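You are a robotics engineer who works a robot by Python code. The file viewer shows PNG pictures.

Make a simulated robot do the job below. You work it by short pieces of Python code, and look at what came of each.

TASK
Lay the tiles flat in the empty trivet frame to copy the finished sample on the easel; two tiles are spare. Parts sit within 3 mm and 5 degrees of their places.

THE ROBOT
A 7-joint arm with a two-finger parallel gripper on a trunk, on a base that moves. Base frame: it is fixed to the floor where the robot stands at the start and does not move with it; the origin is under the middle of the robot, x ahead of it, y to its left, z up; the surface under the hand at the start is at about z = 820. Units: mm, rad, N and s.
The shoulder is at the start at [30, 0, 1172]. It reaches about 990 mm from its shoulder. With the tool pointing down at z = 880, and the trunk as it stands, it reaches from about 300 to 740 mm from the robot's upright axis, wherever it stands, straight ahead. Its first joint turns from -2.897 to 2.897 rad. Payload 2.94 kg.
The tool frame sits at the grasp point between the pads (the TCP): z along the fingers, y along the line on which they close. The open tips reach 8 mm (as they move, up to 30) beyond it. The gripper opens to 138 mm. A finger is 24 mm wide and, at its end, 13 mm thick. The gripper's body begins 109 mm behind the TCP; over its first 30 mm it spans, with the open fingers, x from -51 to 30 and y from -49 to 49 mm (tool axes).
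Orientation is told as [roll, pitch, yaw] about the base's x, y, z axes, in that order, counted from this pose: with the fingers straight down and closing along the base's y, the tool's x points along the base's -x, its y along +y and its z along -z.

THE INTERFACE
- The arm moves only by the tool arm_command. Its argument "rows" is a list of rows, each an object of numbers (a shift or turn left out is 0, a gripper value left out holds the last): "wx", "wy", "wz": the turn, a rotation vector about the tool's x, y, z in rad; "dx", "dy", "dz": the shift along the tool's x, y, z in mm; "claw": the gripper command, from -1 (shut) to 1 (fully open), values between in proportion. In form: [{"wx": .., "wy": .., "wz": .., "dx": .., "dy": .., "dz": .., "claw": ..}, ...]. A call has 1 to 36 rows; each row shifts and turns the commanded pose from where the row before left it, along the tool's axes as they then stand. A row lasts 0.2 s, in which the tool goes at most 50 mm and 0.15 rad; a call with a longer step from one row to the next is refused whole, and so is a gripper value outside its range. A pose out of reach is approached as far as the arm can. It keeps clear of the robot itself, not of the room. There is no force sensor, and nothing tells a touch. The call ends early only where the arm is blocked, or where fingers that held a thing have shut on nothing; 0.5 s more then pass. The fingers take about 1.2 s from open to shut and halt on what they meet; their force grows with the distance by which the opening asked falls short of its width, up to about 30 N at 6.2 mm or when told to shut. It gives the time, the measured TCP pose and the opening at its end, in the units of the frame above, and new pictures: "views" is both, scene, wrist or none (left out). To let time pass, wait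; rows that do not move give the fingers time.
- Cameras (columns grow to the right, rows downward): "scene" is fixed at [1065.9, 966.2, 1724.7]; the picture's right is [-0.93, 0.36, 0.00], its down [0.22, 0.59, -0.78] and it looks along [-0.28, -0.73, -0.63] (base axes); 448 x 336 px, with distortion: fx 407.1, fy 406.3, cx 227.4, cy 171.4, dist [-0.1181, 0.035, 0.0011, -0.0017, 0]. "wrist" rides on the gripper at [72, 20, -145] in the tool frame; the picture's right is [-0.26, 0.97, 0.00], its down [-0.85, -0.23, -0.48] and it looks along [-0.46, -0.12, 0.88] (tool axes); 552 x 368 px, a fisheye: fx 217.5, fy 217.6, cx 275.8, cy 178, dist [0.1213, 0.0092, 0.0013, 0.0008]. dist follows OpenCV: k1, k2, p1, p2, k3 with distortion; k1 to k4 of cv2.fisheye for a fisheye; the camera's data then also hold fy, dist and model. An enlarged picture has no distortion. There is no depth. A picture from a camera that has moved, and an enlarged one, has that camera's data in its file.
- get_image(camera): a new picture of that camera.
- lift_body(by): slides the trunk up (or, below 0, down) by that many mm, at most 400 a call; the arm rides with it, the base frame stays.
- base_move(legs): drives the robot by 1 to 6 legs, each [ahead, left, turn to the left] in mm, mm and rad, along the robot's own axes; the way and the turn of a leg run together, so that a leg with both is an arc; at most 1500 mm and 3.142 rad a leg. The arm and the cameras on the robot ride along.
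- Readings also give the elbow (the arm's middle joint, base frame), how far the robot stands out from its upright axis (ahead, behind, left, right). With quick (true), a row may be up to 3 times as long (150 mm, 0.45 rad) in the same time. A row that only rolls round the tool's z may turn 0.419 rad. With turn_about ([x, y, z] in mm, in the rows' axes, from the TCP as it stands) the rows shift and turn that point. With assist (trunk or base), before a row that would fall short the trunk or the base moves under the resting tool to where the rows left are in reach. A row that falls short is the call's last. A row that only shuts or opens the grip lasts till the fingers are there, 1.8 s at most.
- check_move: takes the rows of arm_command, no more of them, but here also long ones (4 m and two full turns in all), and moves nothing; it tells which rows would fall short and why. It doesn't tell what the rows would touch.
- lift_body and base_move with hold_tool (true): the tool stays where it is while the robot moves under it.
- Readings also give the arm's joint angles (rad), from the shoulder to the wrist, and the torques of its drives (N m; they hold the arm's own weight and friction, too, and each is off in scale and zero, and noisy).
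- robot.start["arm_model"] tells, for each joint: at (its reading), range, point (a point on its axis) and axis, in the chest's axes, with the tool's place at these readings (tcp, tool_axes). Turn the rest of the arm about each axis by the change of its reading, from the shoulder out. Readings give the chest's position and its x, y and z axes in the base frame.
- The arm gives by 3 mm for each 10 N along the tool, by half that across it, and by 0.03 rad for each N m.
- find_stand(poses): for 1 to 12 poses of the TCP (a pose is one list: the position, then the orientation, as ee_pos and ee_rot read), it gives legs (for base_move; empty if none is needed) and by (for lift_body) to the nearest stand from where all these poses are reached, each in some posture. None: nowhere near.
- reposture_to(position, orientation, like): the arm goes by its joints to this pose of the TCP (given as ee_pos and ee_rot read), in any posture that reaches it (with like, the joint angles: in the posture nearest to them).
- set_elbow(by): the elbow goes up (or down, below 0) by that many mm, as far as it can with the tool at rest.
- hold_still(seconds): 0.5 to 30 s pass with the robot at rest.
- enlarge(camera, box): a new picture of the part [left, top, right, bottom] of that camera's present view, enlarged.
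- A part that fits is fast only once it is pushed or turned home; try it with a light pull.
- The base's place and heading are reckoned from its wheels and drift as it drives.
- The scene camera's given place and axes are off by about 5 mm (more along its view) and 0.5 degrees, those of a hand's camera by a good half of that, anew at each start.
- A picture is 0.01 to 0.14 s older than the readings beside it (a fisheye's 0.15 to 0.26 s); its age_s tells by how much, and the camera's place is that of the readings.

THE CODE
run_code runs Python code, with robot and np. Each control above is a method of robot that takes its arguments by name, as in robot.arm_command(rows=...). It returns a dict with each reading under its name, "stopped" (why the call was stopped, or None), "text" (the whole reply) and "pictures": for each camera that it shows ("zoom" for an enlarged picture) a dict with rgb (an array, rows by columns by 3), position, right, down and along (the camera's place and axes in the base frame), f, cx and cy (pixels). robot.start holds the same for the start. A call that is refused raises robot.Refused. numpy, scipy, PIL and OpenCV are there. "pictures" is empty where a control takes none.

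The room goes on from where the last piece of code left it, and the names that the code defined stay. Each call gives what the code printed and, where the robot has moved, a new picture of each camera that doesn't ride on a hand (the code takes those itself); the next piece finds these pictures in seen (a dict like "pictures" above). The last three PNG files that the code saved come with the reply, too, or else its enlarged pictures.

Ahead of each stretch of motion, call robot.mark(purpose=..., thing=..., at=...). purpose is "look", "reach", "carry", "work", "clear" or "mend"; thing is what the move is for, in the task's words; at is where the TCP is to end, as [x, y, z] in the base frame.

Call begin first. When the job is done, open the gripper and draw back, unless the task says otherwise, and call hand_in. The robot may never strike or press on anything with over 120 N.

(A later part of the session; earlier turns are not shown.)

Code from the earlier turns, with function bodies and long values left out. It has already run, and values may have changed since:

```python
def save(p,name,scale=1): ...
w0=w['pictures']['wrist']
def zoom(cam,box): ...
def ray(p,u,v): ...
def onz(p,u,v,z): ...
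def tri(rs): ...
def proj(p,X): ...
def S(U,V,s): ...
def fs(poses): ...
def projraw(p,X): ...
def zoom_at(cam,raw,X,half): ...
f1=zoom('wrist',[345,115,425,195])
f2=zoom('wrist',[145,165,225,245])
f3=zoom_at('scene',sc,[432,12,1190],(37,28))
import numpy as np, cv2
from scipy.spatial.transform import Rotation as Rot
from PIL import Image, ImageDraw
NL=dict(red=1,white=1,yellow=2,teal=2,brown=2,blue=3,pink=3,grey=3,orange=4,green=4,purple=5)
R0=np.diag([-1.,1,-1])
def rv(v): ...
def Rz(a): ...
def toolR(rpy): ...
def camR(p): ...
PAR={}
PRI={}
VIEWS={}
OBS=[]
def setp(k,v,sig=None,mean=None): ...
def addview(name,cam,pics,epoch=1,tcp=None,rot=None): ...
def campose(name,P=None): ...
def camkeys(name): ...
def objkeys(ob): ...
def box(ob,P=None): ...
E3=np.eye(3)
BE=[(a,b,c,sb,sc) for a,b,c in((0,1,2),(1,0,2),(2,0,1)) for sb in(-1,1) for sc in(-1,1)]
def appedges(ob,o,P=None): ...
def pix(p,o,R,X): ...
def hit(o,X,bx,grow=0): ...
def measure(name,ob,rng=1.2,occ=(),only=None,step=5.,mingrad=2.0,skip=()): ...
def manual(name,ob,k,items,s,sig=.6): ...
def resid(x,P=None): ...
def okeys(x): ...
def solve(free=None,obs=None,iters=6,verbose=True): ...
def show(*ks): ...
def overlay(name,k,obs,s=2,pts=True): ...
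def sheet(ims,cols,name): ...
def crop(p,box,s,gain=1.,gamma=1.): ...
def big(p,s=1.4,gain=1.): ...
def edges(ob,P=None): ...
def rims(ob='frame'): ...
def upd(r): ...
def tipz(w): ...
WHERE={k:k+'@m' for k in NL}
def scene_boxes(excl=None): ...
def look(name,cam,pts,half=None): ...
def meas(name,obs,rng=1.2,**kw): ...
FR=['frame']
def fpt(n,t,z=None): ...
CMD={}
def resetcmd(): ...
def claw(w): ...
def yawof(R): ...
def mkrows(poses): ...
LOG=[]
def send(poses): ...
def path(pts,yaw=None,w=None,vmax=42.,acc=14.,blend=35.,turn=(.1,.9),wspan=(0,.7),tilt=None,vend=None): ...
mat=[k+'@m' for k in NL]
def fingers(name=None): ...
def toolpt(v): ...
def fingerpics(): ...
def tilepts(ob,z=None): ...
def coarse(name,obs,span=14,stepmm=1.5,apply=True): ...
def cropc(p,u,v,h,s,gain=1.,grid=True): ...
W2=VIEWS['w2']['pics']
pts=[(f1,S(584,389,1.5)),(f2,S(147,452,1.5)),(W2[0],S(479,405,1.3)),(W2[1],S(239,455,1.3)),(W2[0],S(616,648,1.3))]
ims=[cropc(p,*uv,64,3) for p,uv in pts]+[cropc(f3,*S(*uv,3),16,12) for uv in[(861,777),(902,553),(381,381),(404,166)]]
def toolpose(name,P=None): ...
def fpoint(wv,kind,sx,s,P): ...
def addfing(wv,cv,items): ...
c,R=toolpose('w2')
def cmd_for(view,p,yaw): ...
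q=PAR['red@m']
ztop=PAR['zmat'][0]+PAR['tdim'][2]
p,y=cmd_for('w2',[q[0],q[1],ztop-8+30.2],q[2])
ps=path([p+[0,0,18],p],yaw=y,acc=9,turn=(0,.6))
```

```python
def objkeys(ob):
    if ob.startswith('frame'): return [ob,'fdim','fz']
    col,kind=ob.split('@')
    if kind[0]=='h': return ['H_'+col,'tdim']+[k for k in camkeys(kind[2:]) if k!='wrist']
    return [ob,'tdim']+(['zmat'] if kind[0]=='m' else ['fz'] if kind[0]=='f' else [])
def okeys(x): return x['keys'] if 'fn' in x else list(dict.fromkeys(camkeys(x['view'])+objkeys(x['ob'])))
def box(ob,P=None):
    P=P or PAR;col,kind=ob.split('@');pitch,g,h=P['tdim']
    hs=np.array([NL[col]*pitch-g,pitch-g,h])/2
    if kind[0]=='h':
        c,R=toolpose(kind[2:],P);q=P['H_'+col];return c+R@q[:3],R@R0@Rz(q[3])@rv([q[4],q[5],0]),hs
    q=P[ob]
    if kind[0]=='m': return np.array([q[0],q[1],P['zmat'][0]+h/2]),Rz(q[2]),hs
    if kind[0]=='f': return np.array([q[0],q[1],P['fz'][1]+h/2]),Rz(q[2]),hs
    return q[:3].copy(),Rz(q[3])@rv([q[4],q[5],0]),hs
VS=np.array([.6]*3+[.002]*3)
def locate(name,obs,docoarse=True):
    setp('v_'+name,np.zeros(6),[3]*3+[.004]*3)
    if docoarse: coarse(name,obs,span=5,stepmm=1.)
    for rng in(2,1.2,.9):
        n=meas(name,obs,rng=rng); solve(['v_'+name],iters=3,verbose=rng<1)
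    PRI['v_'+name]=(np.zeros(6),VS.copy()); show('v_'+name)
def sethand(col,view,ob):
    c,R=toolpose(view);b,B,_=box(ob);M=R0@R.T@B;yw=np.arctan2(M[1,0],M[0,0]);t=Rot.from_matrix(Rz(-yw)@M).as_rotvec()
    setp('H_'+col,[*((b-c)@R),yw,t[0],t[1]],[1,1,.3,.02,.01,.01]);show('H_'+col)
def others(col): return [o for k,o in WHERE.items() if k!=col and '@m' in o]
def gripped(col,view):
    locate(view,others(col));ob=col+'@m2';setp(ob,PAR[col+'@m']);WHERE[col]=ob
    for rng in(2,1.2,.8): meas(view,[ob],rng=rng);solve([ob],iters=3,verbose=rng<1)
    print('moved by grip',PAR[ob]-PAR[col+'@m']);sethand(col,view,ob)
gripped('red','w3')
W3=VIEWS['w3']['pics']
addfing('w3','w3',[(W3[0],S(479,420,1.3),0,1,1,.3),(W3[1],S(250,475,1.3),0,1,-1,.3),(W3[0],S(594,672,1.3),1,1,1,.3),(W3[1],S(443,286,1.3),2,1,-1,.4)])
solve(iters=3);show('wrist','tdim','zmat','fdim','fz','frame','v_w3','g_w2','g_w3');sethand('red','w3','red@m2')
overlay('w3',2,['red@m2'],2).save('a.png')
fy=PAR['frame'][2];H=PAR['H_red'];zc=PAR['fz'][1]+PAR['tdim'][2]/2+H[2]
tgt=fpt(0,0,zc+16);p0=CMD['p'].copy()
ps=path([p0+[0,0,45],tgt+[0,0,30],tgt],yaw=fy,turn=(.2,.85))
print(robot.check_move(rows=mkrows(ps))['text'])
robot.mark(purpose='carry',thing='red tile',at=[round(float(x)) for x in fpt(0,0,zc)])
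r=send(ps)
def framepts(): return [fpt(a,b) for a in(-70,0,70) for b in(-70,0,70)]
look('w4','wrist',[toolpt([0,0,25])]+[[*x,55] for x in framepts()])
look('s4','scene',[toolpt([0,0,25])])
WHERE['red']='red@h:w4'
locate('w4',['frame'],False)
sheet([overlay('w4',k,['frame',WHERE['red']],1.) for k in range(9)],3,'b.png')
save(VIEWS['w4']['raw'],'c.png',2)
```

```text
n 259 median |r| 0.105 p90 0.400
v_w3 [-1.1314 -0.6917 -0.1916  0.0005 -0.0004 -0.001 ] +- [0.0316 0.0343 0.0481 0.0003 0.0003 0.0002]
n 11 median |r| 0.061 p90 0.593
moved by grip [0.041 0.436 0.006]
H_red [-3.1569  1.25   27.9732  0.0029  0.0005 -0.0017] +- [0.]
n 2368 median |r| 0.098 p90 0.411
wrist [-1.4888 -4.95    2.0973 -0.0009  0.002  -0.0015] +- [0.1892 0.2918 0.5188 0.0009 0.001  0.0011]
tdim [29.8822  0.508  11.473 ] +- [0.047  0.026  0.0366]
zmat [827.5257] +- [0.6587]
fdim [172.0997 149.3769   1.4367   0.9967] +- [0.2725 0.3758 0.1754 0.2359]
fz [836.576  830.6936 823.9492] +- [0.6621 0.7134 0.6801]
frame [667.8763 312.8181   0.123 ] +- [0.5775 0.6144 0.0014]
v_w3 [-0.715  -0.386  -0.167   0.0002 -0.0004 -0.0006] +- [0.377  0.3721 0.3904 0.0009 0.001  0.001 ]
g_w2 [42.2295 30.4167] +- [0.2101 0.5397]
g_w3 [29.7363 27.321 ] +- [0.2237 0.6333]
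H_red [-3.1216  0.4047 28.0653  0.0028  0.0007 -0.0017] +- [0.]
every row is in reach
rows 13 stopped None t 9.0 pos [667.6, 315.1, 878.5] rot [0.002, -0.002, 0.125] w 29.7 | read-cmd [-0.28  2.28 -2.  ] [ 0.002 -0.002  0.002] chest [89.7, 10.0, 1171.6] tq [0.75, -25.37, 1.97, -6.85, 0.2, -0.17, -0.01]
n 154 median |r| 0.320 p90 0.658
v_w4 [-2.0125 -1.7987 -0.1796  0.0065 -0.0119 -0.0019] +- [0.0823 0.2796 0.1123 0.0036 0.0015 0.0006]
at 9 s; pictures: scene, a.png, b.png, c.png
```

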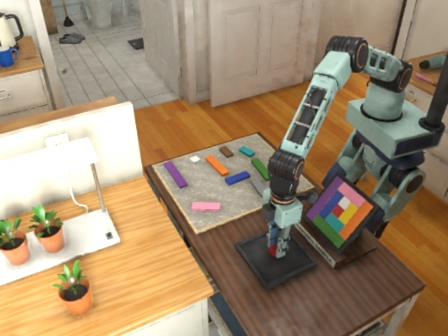

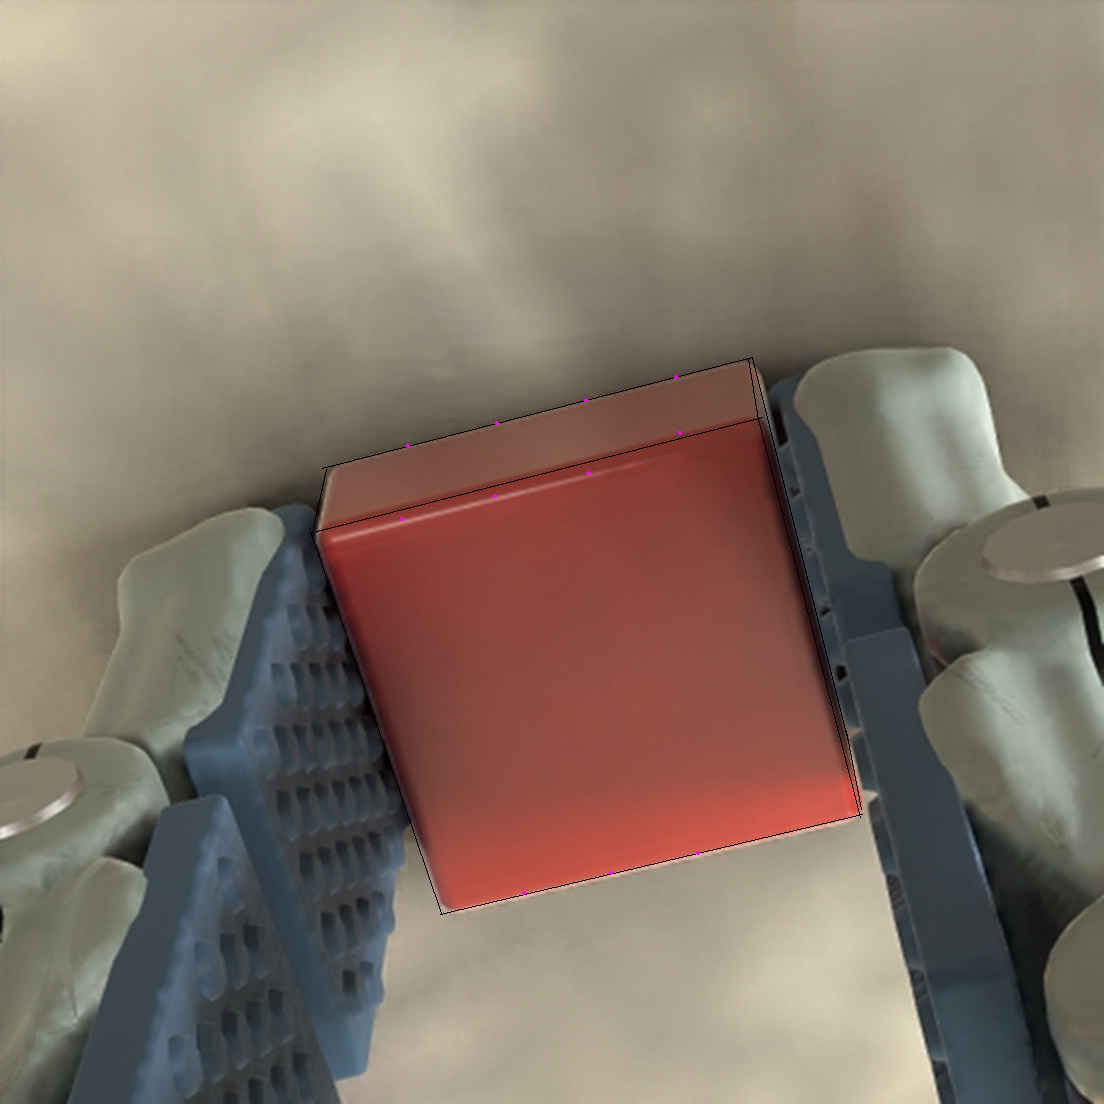

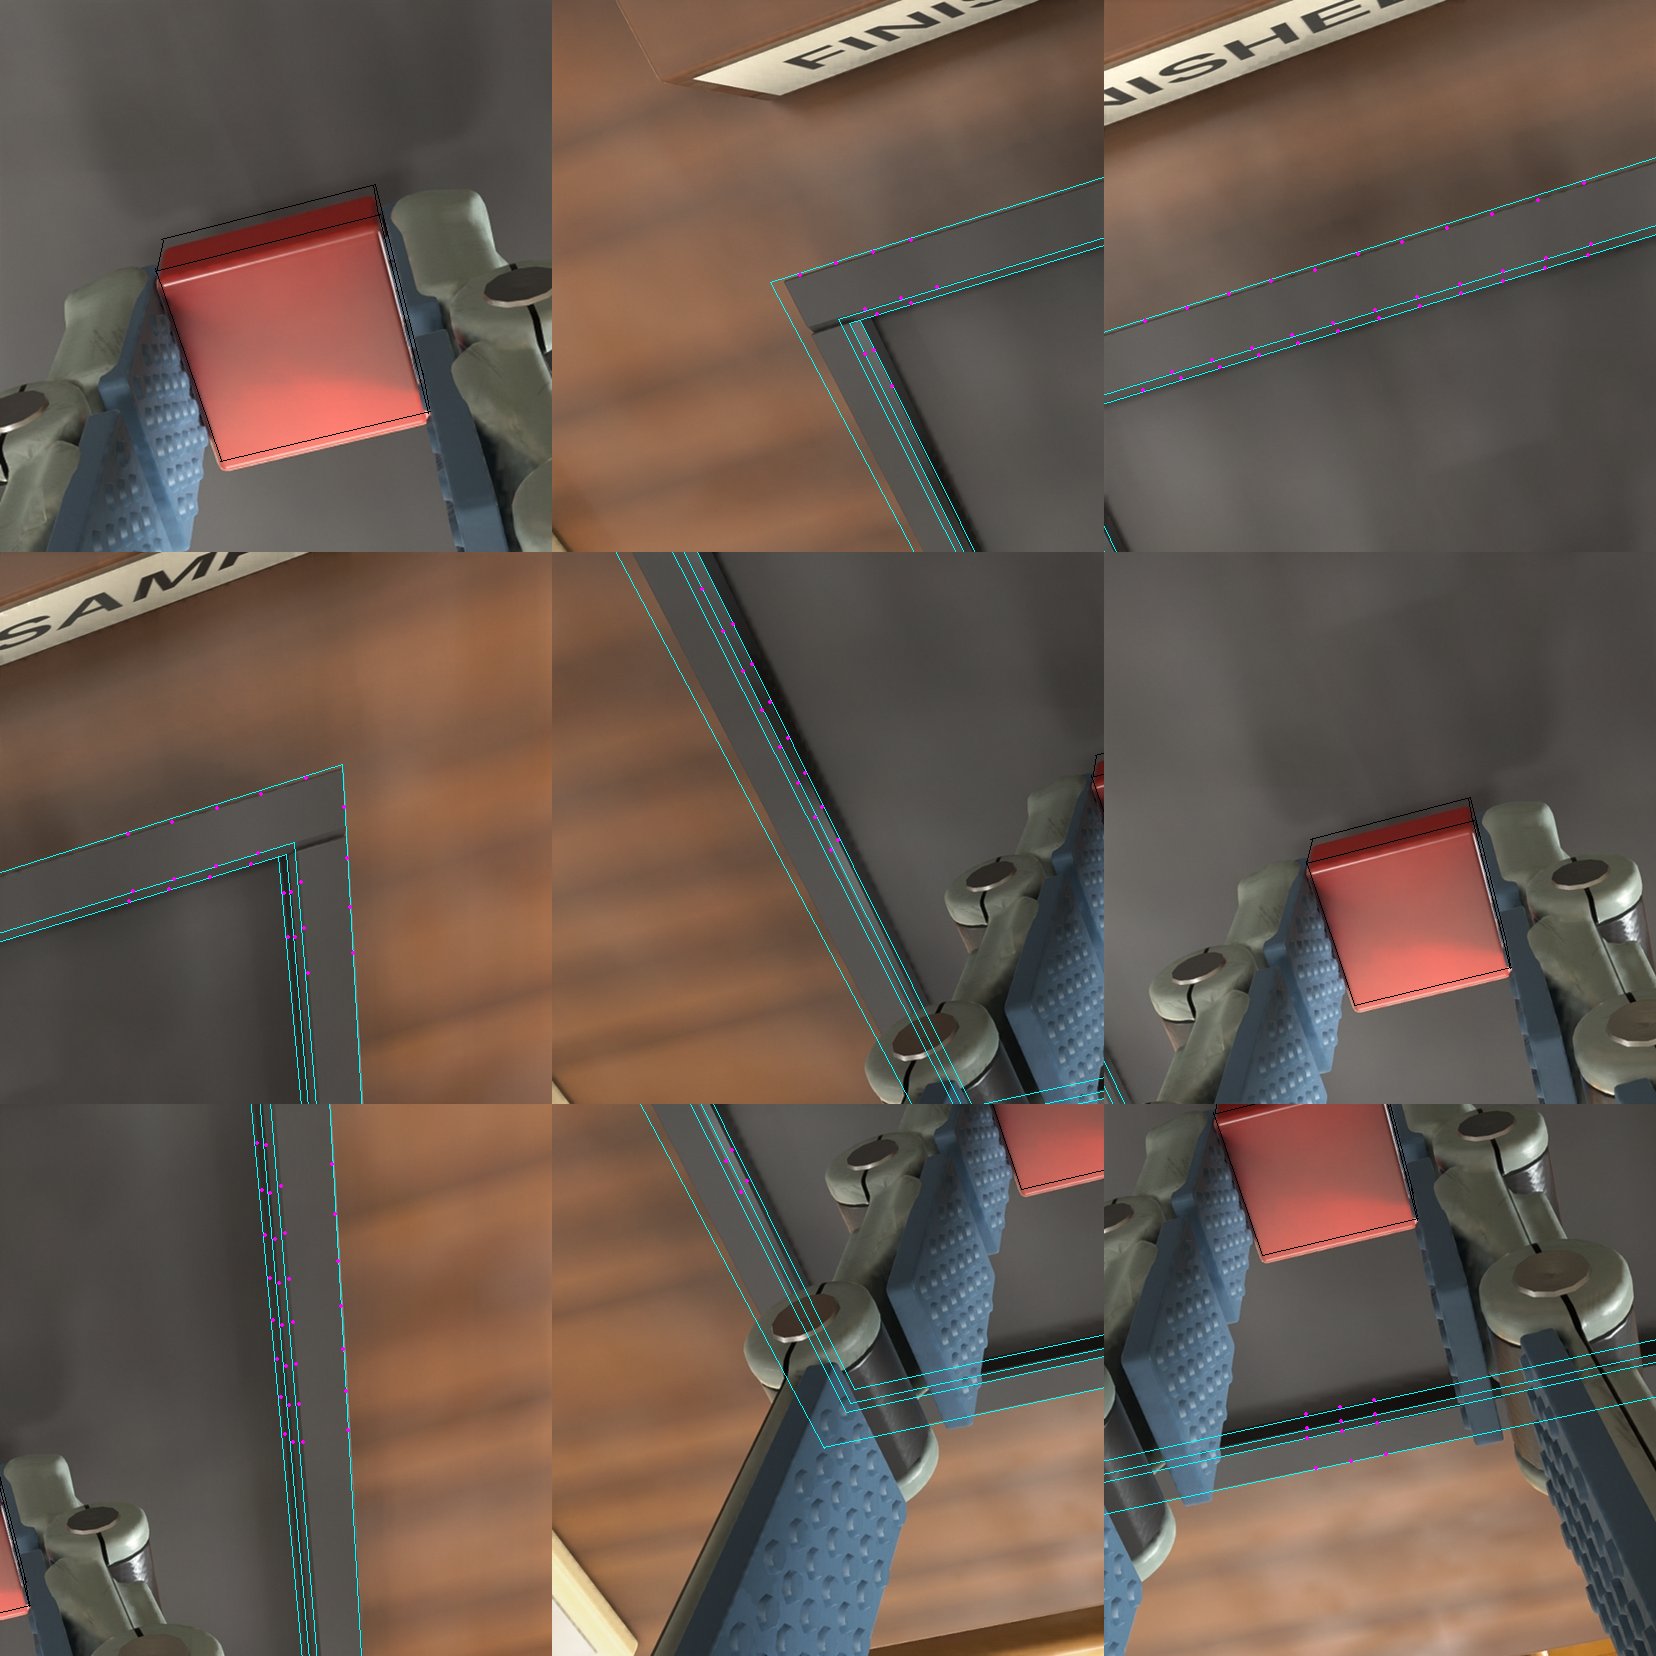

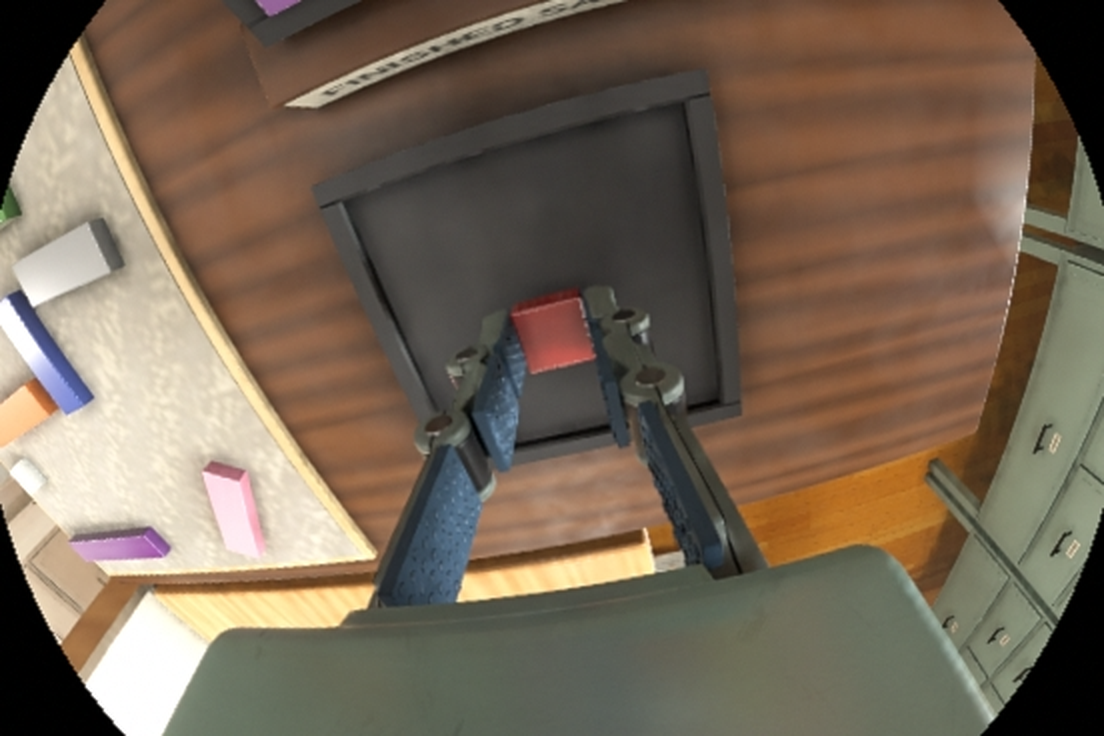

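```python
for n in('w0','w1','w2','w3','w4'):
    v=VIEWS[n];R=toolR(v['rot']);print(n,R.T@(v['o']-v['tcp']),Rot.from_matrix(R.T@v['R']).as_rotvec().round(4).tolist(),[tuple(p['position']) for p in (v['pics'][0],v['pics'][-1])], v.get('raw',w0)['position'])
r=robot.get_image(camera='wrist');print({k:v for k,v in r.items() if k!='pictures'}, r['pictures']['wrist']['position'])
```

```text
w0 [  71.526   19.171 -145.329] [-0.3476, -0.4545, 1.7946] [(np.float64(360.9), np.float64(30.9), np.float64(1314.1)), (np.float64(360.9), np.float64(30.9), np.float64(1314.1))] [ 360.9   30.9 1314.1]
w1 [  71.725   19.872 -144.328] [-0.346, -0.4551, 1.795] [(np.float64(449.3), np.float64(42.1), np.float64(1313.1)), (np.float64(449.3), np.float64(42.1), np.float64(1313.1))] [ 449.3   42.1 1313.1]
w2 [  71.382   20.259 -144.788] [-0.3457, -0.4544, 1.7935] [(np.float64(738.1), np.float64(14.8), np.float64(1044.9)), (np.float64(738.1), np.float64(14.8), np.float64(1044.9))] [ 738.1   14.8 1044.9]
w3 [  69.767   20.114 -144.681] [-0.3471, -0.453, 1.7929] [(np.float64(736.6), np.float64(10.9), np.float64(1006.3)), (np.float64(736.6), np.float64(10.9), np.float64(1006.3))] [ 736.6   10.9 1006.3]
w4 [  69.44    19.638 -146.4  ] [-0.3486, -0.4515, 1.7939] [(np.float64(596.0), np.float64(325.6), np.float64(1024.8)), (np.float64(596.0), np.float64(325.6), np.float64(1024.8))] [ 596.   325.6 1024.8]
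{'stopped': None, 'text': 'taken', 'taken': ''} [ 596.   325.6 1024.8]
at 9 s; pictures: none, as the robot has not moved
```

```python
CIT=rv([-0.3470,-0.4537,1.7940]);CP=np.array([72,20,-145.])
def fixview(n):
    v=VIEWS[n];R=v['R']@CIT.T;v['read']=(v['tcp'],v['rot']);v['tcp']=v['o']-R@CP;v['rot']=Rot.from_matrix(R@R0).as_euler('xyz');v['TR']=R
for n in('w0','w1','w2','w3','w4'): fixview(n)
def toolpose(name,P=None):
    P=P or PAR;v=VIEWS[name];n=P['v_'+name];c=v['tcp']+n[:3];R=rv(n[3:])@v['TR'];k='ep%d'%v['epoch']
    if k in P: e=P[k];Q=Rz(e[2]);c=Q@c+np.array([e[0],e[1],0]);R=Q@R
    return c,R
_look=look
LW=['w4']
def look(name,cam,pts,half=None):
    _look(name,cam,pts,half)
    if cam=='wrist': fixview(name);LW[0]=name
    VIEWS[name]['wv']=LW[0];VIEWS[name]['cmd']=(CMD['p'].copy(),CMD['R'].copy())
for i in range(5):
    for c in 'ws':
        if c+str(i) in VIEWS: VIEWS[c+str(i)]['wv']='w'+str(i)
def fingers(name):
    wv=VIEWS[name]['wv'];c,R=toolpose(wv);w=VIEWS[wv]['w'];t=tipz(w);out=[]
    for s in(-1,1):
        out.append((c+R@[0,s*(w/2+8.2),t-18],R,np.array([12.5,7,18.5])))
        out.append((c+R@[0,s*(w/2+4),t-55],R,np.array([13,3,20])))
        out.append((c+R@[0,s*(w/2+14.5),t-57],R,np.array([14.5,11,31])))
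        a=np.array([0,s*(w/2+12),t-78]);b=np.array([0,s*30,-125.]);d=a-b;L=np.linalg.norm(d);d/=L
        out.append((c+R@((a+b)/2),R@np.stack([E3[0],np.cross(d,E3[0]),d],1),np.array([15,12,L/2])))
    out.append((c+R@[-10,0,-200],R,np.array([42,50,90])))
    return out
def tipz(w): return 30.2-22.2*(max(w-30,0)/108)**2.3
OBS[:]=[x for x in OBS if x['view']!='w4']
solve(iters=5);show('wrist','tdim','zmat','fdim','fz','frame','v_w0','v_w1','v_w2','v_w3','g_w0','g_w2','g_w3')
WHERE['red']='red@m2'
for rng in(1.2,.8): meas('w3',['red@m2'],rng=rng);solve(['red@m2'],iters=3)
sethand('red','w3','red@m2');WHERE['red']='red@h:w4'
look('w4','wrist',[toolpt([0,0,25])]+[[*x,55] for x in framepts()]+sum([tilepts(k+'@m') for k in('grey','pink','blue','purple')],[]))
OUT=[0,4,5,9,10,14,15,19]
def locate_f(name,extra=()):
    setp('v_'+name,np.zeros(6),[3]*3+[.003]*3)
    print(coarse(name,[FR[0]]+list(extra),span=5,stepmm=.7))
    for rng in(2,1.2,.9):
        meas(name,[FR[0]],rng=rng,only=OUT); meas(name,extra,rng=rng); solve(['v_'+name],iters=3,verbose=rng<1)
    PRI['v_'+name]=(np.zeros(6),VS.copy()); show('v_'+name)
locate_f('w4',[k+'@m' for k in('grey','pink','blue','purple')])
solve(iters=4);show('wrist','tdim','zmat','fdim','fz','frame','v_w4')
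sheet([overlay('w4',k,['frame',WHERE['red']],1.) for k in range(9)],3,'b.png')
W4=VIEWS['w4']['pics']
sheet([crop(W4[1],(200,230,400,430),4,2.2),crop(W4[3],(210,190,410,390),4,2.2),crop(W4[9],(180,180,380,380),4,2.2),crop(W4[8],(120,220,320,420),4,2.2)],2,'c.png')
```

```text
n 2368 median |r| 0.091 p90 0.356
wrist [-1.2443 -4.1032  2.0099 -0.0012  0.0011 -0.0008] +- [0.1827 0.2909 0.5168 0.0009 0.001  0.0011]
tdim [29.8899  0.5106 11.4698] +- [0.0467 0.026  0.0366]
zmat [828.0069] +- [0.6582]
fdim [172.1073 149.4465   1.546    1.0263] +- [0.271  0.3751 0.1733 0.2359]
fz [837.0661 831.1316 824.4371] +- [0.6616 0.7126 0.6795]
frame [668.8766 312.7118   0.1221] +- [0.5743 0.6094 0.0014]
v_w0 [-0.0119  0.0171 -0.8022 -0.0003  0.     -0.0001] +- [0.5935 0.5939 0.3826 0.0009 0.001  0.0019]
v_w1 [ 0.61   -0.0171  0.6391  0.0004 -0.0015  0.0005] +- [0.4547 0.4357 0.3852 0.0009 0.001  0.001 ]
v_w2 [0.0805 0.493  0.2563 0.0003 0.001  0.0006] +- [0.3779 0.3719 0.3578 0.0009 0.001  0.001 ]
v_w3 [-0.7005 -0.438  -0.1674  0.0007 -0.0003 -0.0004] +- [0.3768 0.3717 0.389  0.0009 0.001  0.001 ]
g_w0 [137.7716   7.9938] +- [0.2161 0.3946]
g_w2 [42.0287 29.3889] +- [0.2043 0.5384]
g_w3 [29.9628 29.0408] +- [0.2172 0.6236]
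n 18 median |r| 0.073 p90 0.583
n 19 median |r| 0.074 p90 0.585
H_red [-1.6789  0.2032 27.2363  0.0005  0.0001 -0.0021] +- [0.]
(array([-0.8, -2.2,  1.3]), np.float64(17.784956106339372))
n 241 median |r| 0.131 p90 0.451
v_w4 [-1.4659 -2.1048  1.6847 -0.0006  0.0014  0.0005] +- [0.0371 0.0339 0.0533 0.0002 0.0003 0.0001]
n 2617 median |r| 0.094 p90 0.391
wrist [-1.1163 -4.0753  1.7423 -0.001   0.0003 -0.0001] +- [0.1706 0.2828 0.4962 0.0009 0.0009 0.001 ]
tdim [29.9572  0.5443 11.5833] +- [0.0382 0.0249 0.0326]
zmat [827.2144] +- [0.6076]
fdim [172.4072 149.8465   1.5011   1.0835] +- [0.2219 0.348  0.1738 0.2354]
fz [836.3057 830.2827 823.6064] +- [0.6105 0.6631 0.6239]
frame [669.5683 313.8891   0.1206] +- [0.4289 0.4296 0.0012]
v_w4 [-0.7865 -0.9362  1.0521 -0.0007  0.001  -0.0003] +- [0.4016 0.4194 0.3144 0.0008 0.0009 0.0009]
at 9 s; pictures: b.png, c.png
```

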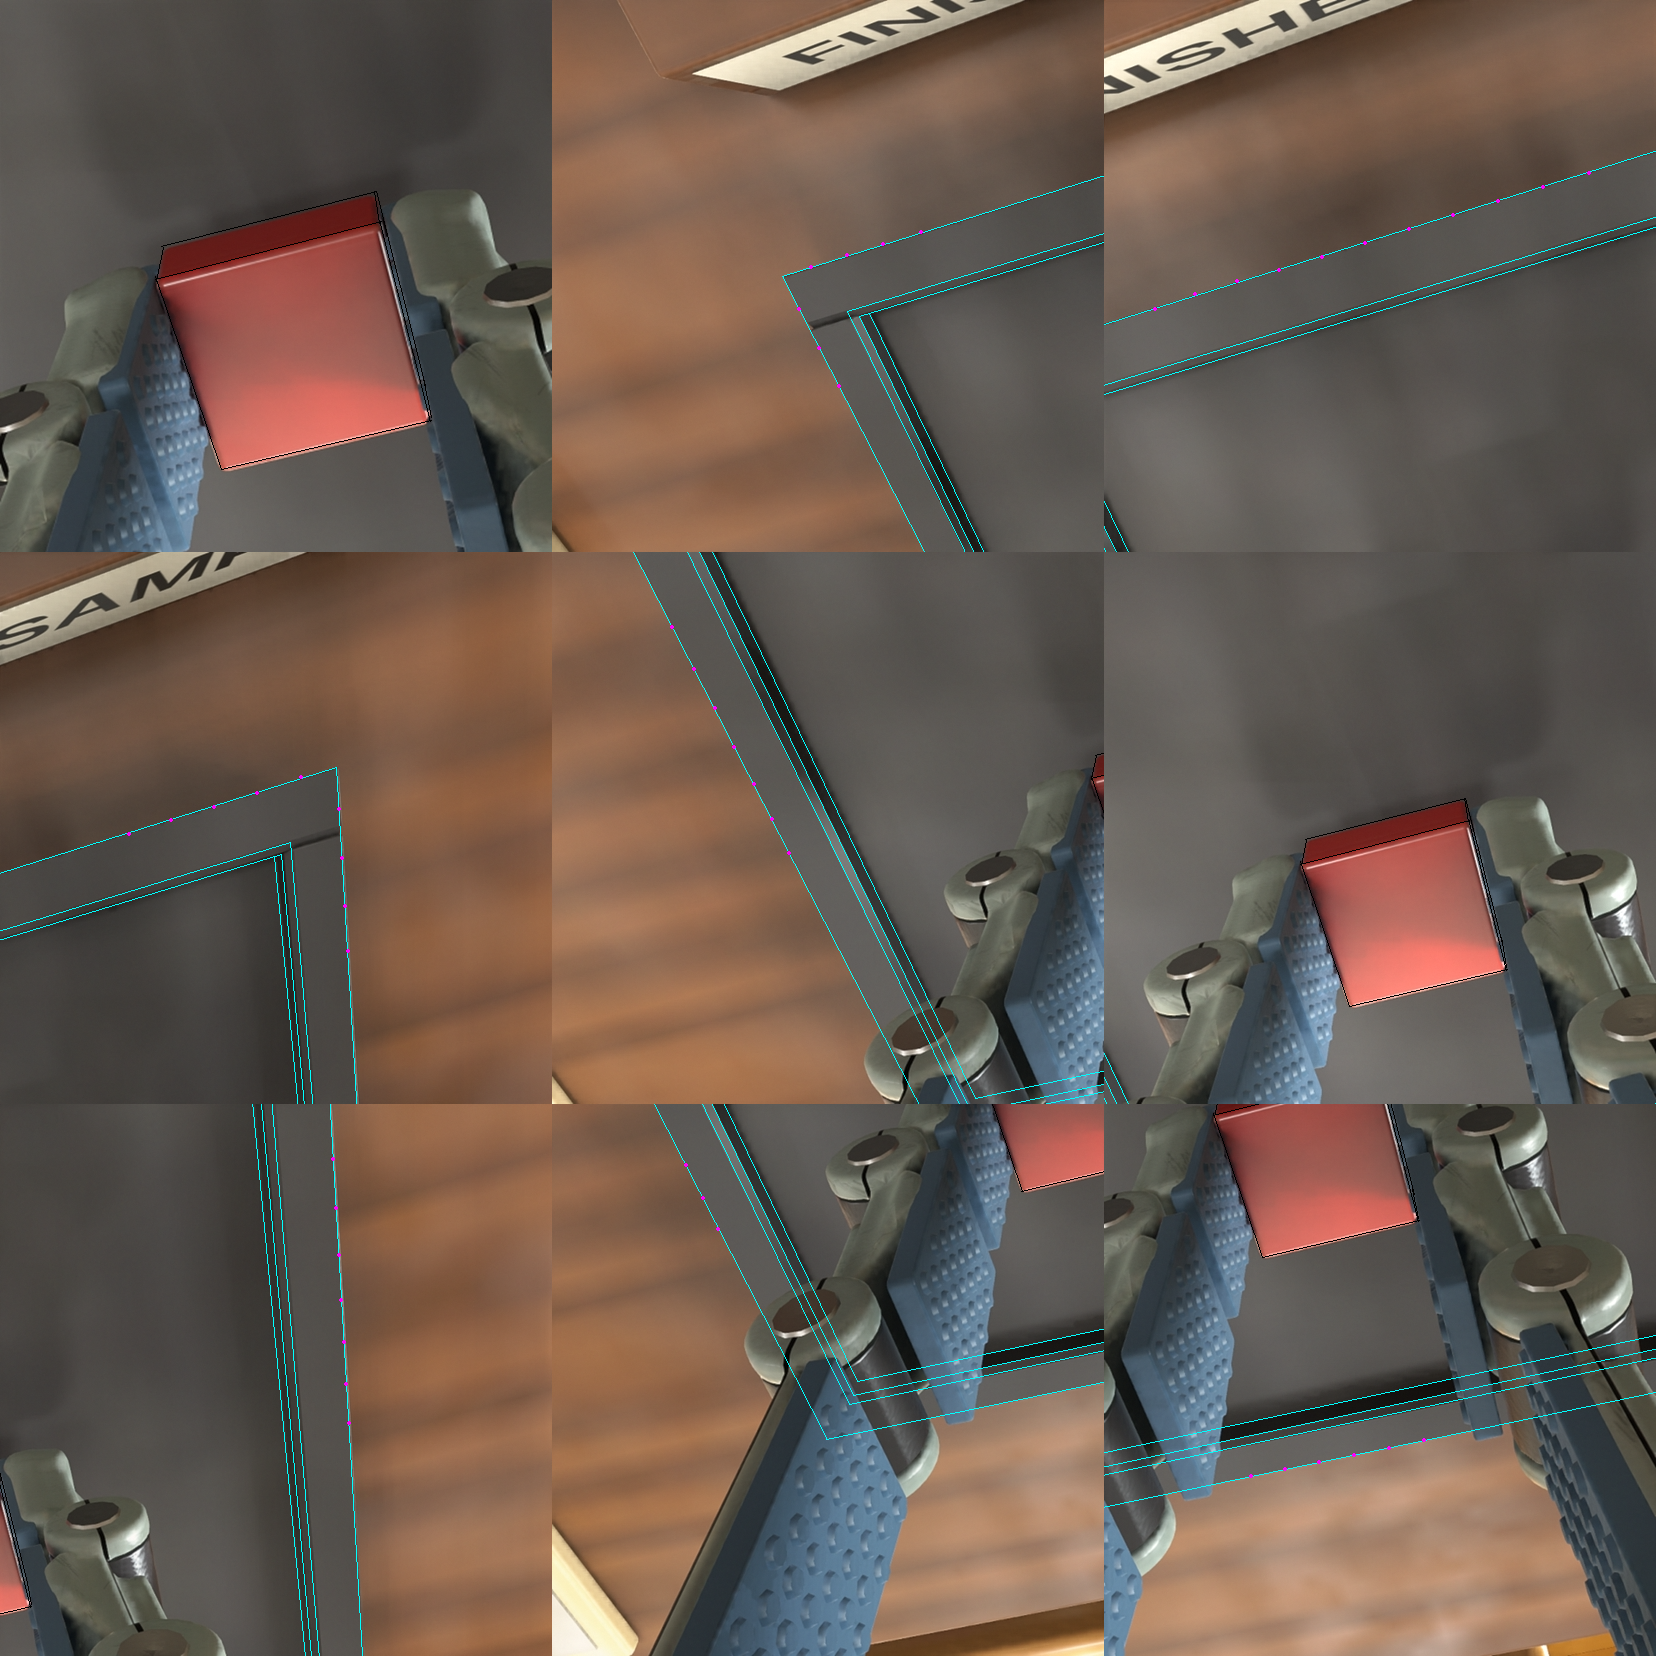

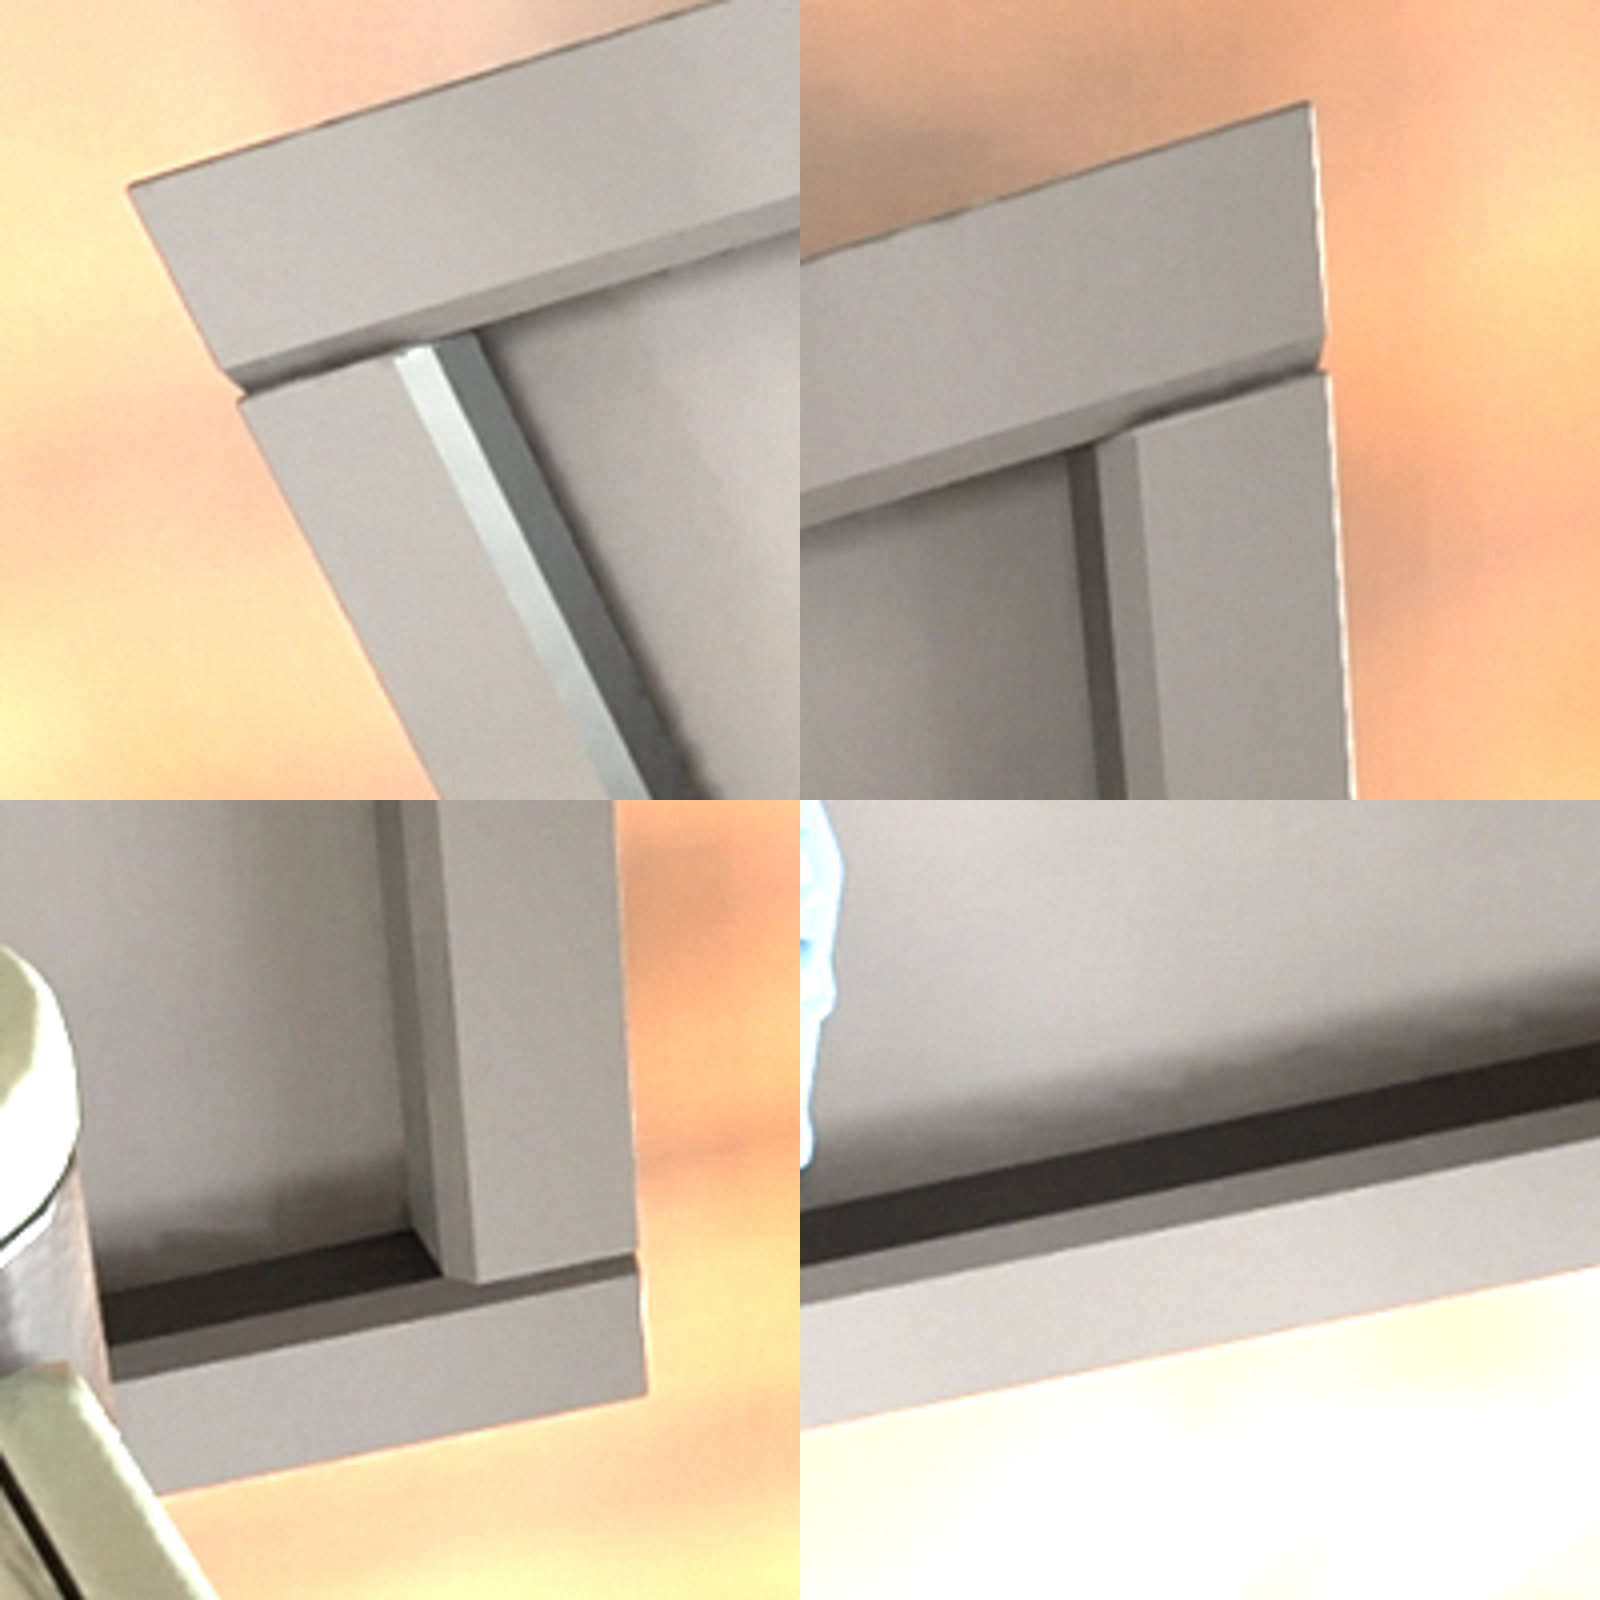

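```python
def box(ob,P=None):
    P=P or PAR;col,kind=ob.split('@');pitch,g,h=P['tdim'][:3]
    hs=np.array([NL[col]*pitch-g,pitch-g,h])/2
    if kind[0]=='h':
        c,R=toolpose(kind[2:],P);q=P['H_'+col];return c+R@q[:3],R@R0@Rz(q[3])@rv([q[4],q[5],0]),hs
    q=P[ob]
    if kind[0]=='m': return np.array([q[0],q[1],P['zmat'][0]+h/2]),Rz(q[2]),hs
    if kind[0]=='f': return np.array([q[0],q[1],P['fz'][1]+h/2]),Rz(q[2]),hs
    return q[:3].copy(),Rz(q[3])@rv([q[4],q[5],0]),hs
_M=np.array([sb*E3[b]+sc*E3[c] for a,b,c,sb,sc in BE]);_U=np.array([E3[a] for a,b,c,sb,sc in BE]);_N1=np.array([sb*E3[b] for a,b,c,sb,sc in BE]);_N2=np.array([sc*E3[c] for a,b,c,sb,sc in BE])
def edges(ob,P=None):
    P=P or PAR;out=[]
    if ob.startswith('frame'):
        q=P[ob];R=Rz(q[2]);c=np.array([q[0],q[1],0]);ho,hi=P['fdim'][:2]/2;cw,ch=P['fdim'][2:];zr,zf,zt=P['fz']
        for a,b in((0,1),(1,0)):
            for s in(-1,1):
                o_=s*E3[b];up=E3[2];cn=(up-o_)/2**.5
                for hh,z,n1,n2,r in((ho,zr,o_,up,.3),(hi+cw,zr,cn,up,0),(hi,zr-ch,-o_,cn,0),(hi,zf,-o_,-o_,0),(ho,zt,o_,-up,.5)):
                    m=s*hh*E3[b]+z*up
                    out.append((m-hh*E3[a],m+hh*E3[a],n1,n2,r))
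        A,B,n1,n2,r=[np.array(x) for x in zip(*out)];return c+A@R.T,c+B@R.T,n1@R.T,n2@R.T,r
    c,R,hs=box(ob,P)
    return c+((_M-_U)*hs)@R.T,c+((_M+_U)*hs)@R.T,_N1@R.T,_N2@R.T,np.full(12,P['tdim'][3])
setp('tdim',[*PAR['tdim'],1.0],[.1,1,3,.7],mean=[30,.5,12,1])
_measure=measure
def reweight(x):
    if 'fn' in x or x.get('rw'): return
    o,R=campose(x['view']);vis=appedges(x['ob'],o)[2][x['I']]
    if x['ob'].startswith('frame'): x['S']=np.where(vis==2,np.sqrt(np.maximum(x['S']**2-.33**2,.12**2)),x['S'])
    else: x['S']=np.where(vis==2,np.hypot(x['S'],1.2),x['S'])
    x['rw']=1
def measure(name,ob,**kw):
    n=_measure(name,ob,**kw)
    if n: reweight(OBS[-1])
    return n
for x in OBS: reweight(x)
PAR['fdim'][1:]=[150.2,2,1.8];PAR['fz'][1]=PAR['fz'][0]-7
for rep in range(2):
    meas('w4',['frame'],rng=.9);solve(iters=3);show('tdim','zmat','fdim','fz','frame','v_w4')
    measure('s0','frame',rng=1.,mingrad=1.2);meas('w1',['frame'],rng=1.)
solve(iters=3);show('wrist','tdim','zmat','fdim','fz','frame','v_w4','g_w2','g_w3')
for x in OBS:
    if x['ob']=='frame': r_=resid(x);print(x['view'],{int(i):round(float(np.median(r_[x['I']==i])),2) for i in np.unique(x['I'])})
sethand('red','w3','red@m2')
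def infr(ob):
    c,R,_=box(ob);q=PAR[FR[0]];d=Rz(-q[2])@(c-[q[0],q[1],PAR['fz'][1]+PAR['tdim'][2]/2]);a=np.arctan2(R[1,0],R[0,0])-q[2]
    return np.r_[d,np.degrees((a+np.pi/4)%(np.pi/2)-np.pi/4),np.degrees((Rz(-q[2])@R[:,2])[:2])]
for rng in(1.2,.8): meas('w4',['red@h:w4'],rng=rng);meas('s4',['red@h:w4'],rng=rng);solve(['H_red'],iters=3)
show('H_red');print(infr('red@h:w4'))
sheet([overlay('w4',0,['red@h:w4'],1.5),overlay('s4',0,['red@h:w4','frame'],1.85),overlay('w4',9,['frame'],1.5),overlay('w4',1,['frame'],1.5)],2,'a.png')
for n in('w2','w3','w4'): print(n,toolpose(n)[0])
print([l[0] for l in LOG])
```

```text
n 2755 median |r| 0.102 p90 0.463
tdim [29.9696  0.4292 12.349   1.4862] +- [0.0359 0.0395 0.0859 0.0952]
zmat [826.7819] +- [0.6065]
fdim [172.3159 150.5389   1.4833   1.5275] +- [0.2034 0.1924 0.0394 0.0856]
fz [836.232  829.4629 823.4938] +- [0.6067 0.6154 0.618 ]
frame [669.4711 314.1021   0.1207] +- [0.4287 0.419  0.0011]
v_w4 [-0.7356 -0.803   0.9455 -0.0011  0.0015 -0.0007] +- [0.4014 0.4092 0.3087 0.0008 0.0009 0.0009]
n 2757 median |r| 0.103 p90 0.443
tdim [29.9763  0.4342 12.3464  1.4775] +- [0.0359 0.0395 0.086  0.0952]
zmat [826.7506] +- [0.6056]
fdim [172.3747 150.7195   1.4509   1.669 ] +- [0.203  0.2203 0.0654 0.1242]
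fz [836.1665 829.2547 823.4155] +- [0.6055 0.6207 0.6171]
frame [669.4719 314.0786   0.1207] +- [0.428  0.4185 0.0011]
v_w4 [-0.771  -0.8172  0.9575 -0.001   0.0015 -0.0005] +- [0.4009 0.4087 0.3085 0.0008 0.0009 0.0009]
n 2757 median |r| 0.103 p90 0.443
wrist [-1.0564 -4.0789  1.6768 -0.001   0.0001 -0.0002] +- [0.1703 0.2831 0.493  0.0009 0.0009 0.001 ]
tdim [29.9762  0.4342 12.3464  1.4776] +- [0.0359 0.0395 0.086  0.0952]
zmat [826.751] +- [0.6056]
fdim [172.3738 150.7176   1.451    1.6674] +- [0.203  0.2203 0.0654 0.1242]
fz [836.1674 829.2574 823.4164] +- [0.6055 0.6208 0.6171]
frame [669.4702 314.0782   0.1207] +- [0.428  0.4186 0.0011]
v_w4 [-0.7716 -0.8179  0.9564 -0.001   0.0015 -0.0005] +- [0.4009 0.4087 0.3085 0.0008 0.0009 0.0009]
g_w2 [41.9938 29.4979] +- [0.2034 0.5368]
g_w3 [29.9362 29.1666] +- [0.2163 0.6209]
w0 {0: -1.15, 5: 0.14, 10: -0.7, 15: 4.21}
w4 {0: -0.12, 1: -0.02, 2: -0.01, 3: 0.74, 5: -0.07, 6: 0.03, 7: 0.0, 8: 0.04, 10: -0.14, 11: 0.0, 15: 0.01, 16: 0.06, 17: 0.02, 18: -0.01}
s0 {0: -0.05, 1: 0.01, 2: -0.02, 3: -0.38, 5: 0.06, 9: -0.08, 10: 0.19, 11: -0.08, 12: -0.1, 13: -0.05, 15: 0.07, 19: -0.0}
w1 {0: 0.08, 4: -0.76, 5: -0.2, 6: 0.05, 7: 0.05, 8: 0.09, 10: 0.04, 14: -0.02}
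H_red [-1.6862  0.1558 27.3685  0.0012  0.0002 -0.0013] +- [0.]
n 30 median |r| 0.306 p90 1.219
n 27 median |r| 0.159 p90 0.380
H_red [-1.9766 -0.0006 27.2062  0.0013 -0.003  -0.0024] +- [0.1026 0.0854 0.2062 0.0065 0.0091 0.0094]
[ 1.94   0.647 18.173  0.333 -0.152 -0.024]
w2 [805.974 -16.428 899.411]
w3 [803.825 -20.812 860.295]
w4 [669.362 314.613 880.809]
[array([802.969, -16.335, 900.   ]), array([802.42 , -20.277, 861.029]), array([667.876, 312.818, 880.495])]
at 9 s; pictures: a.png
```

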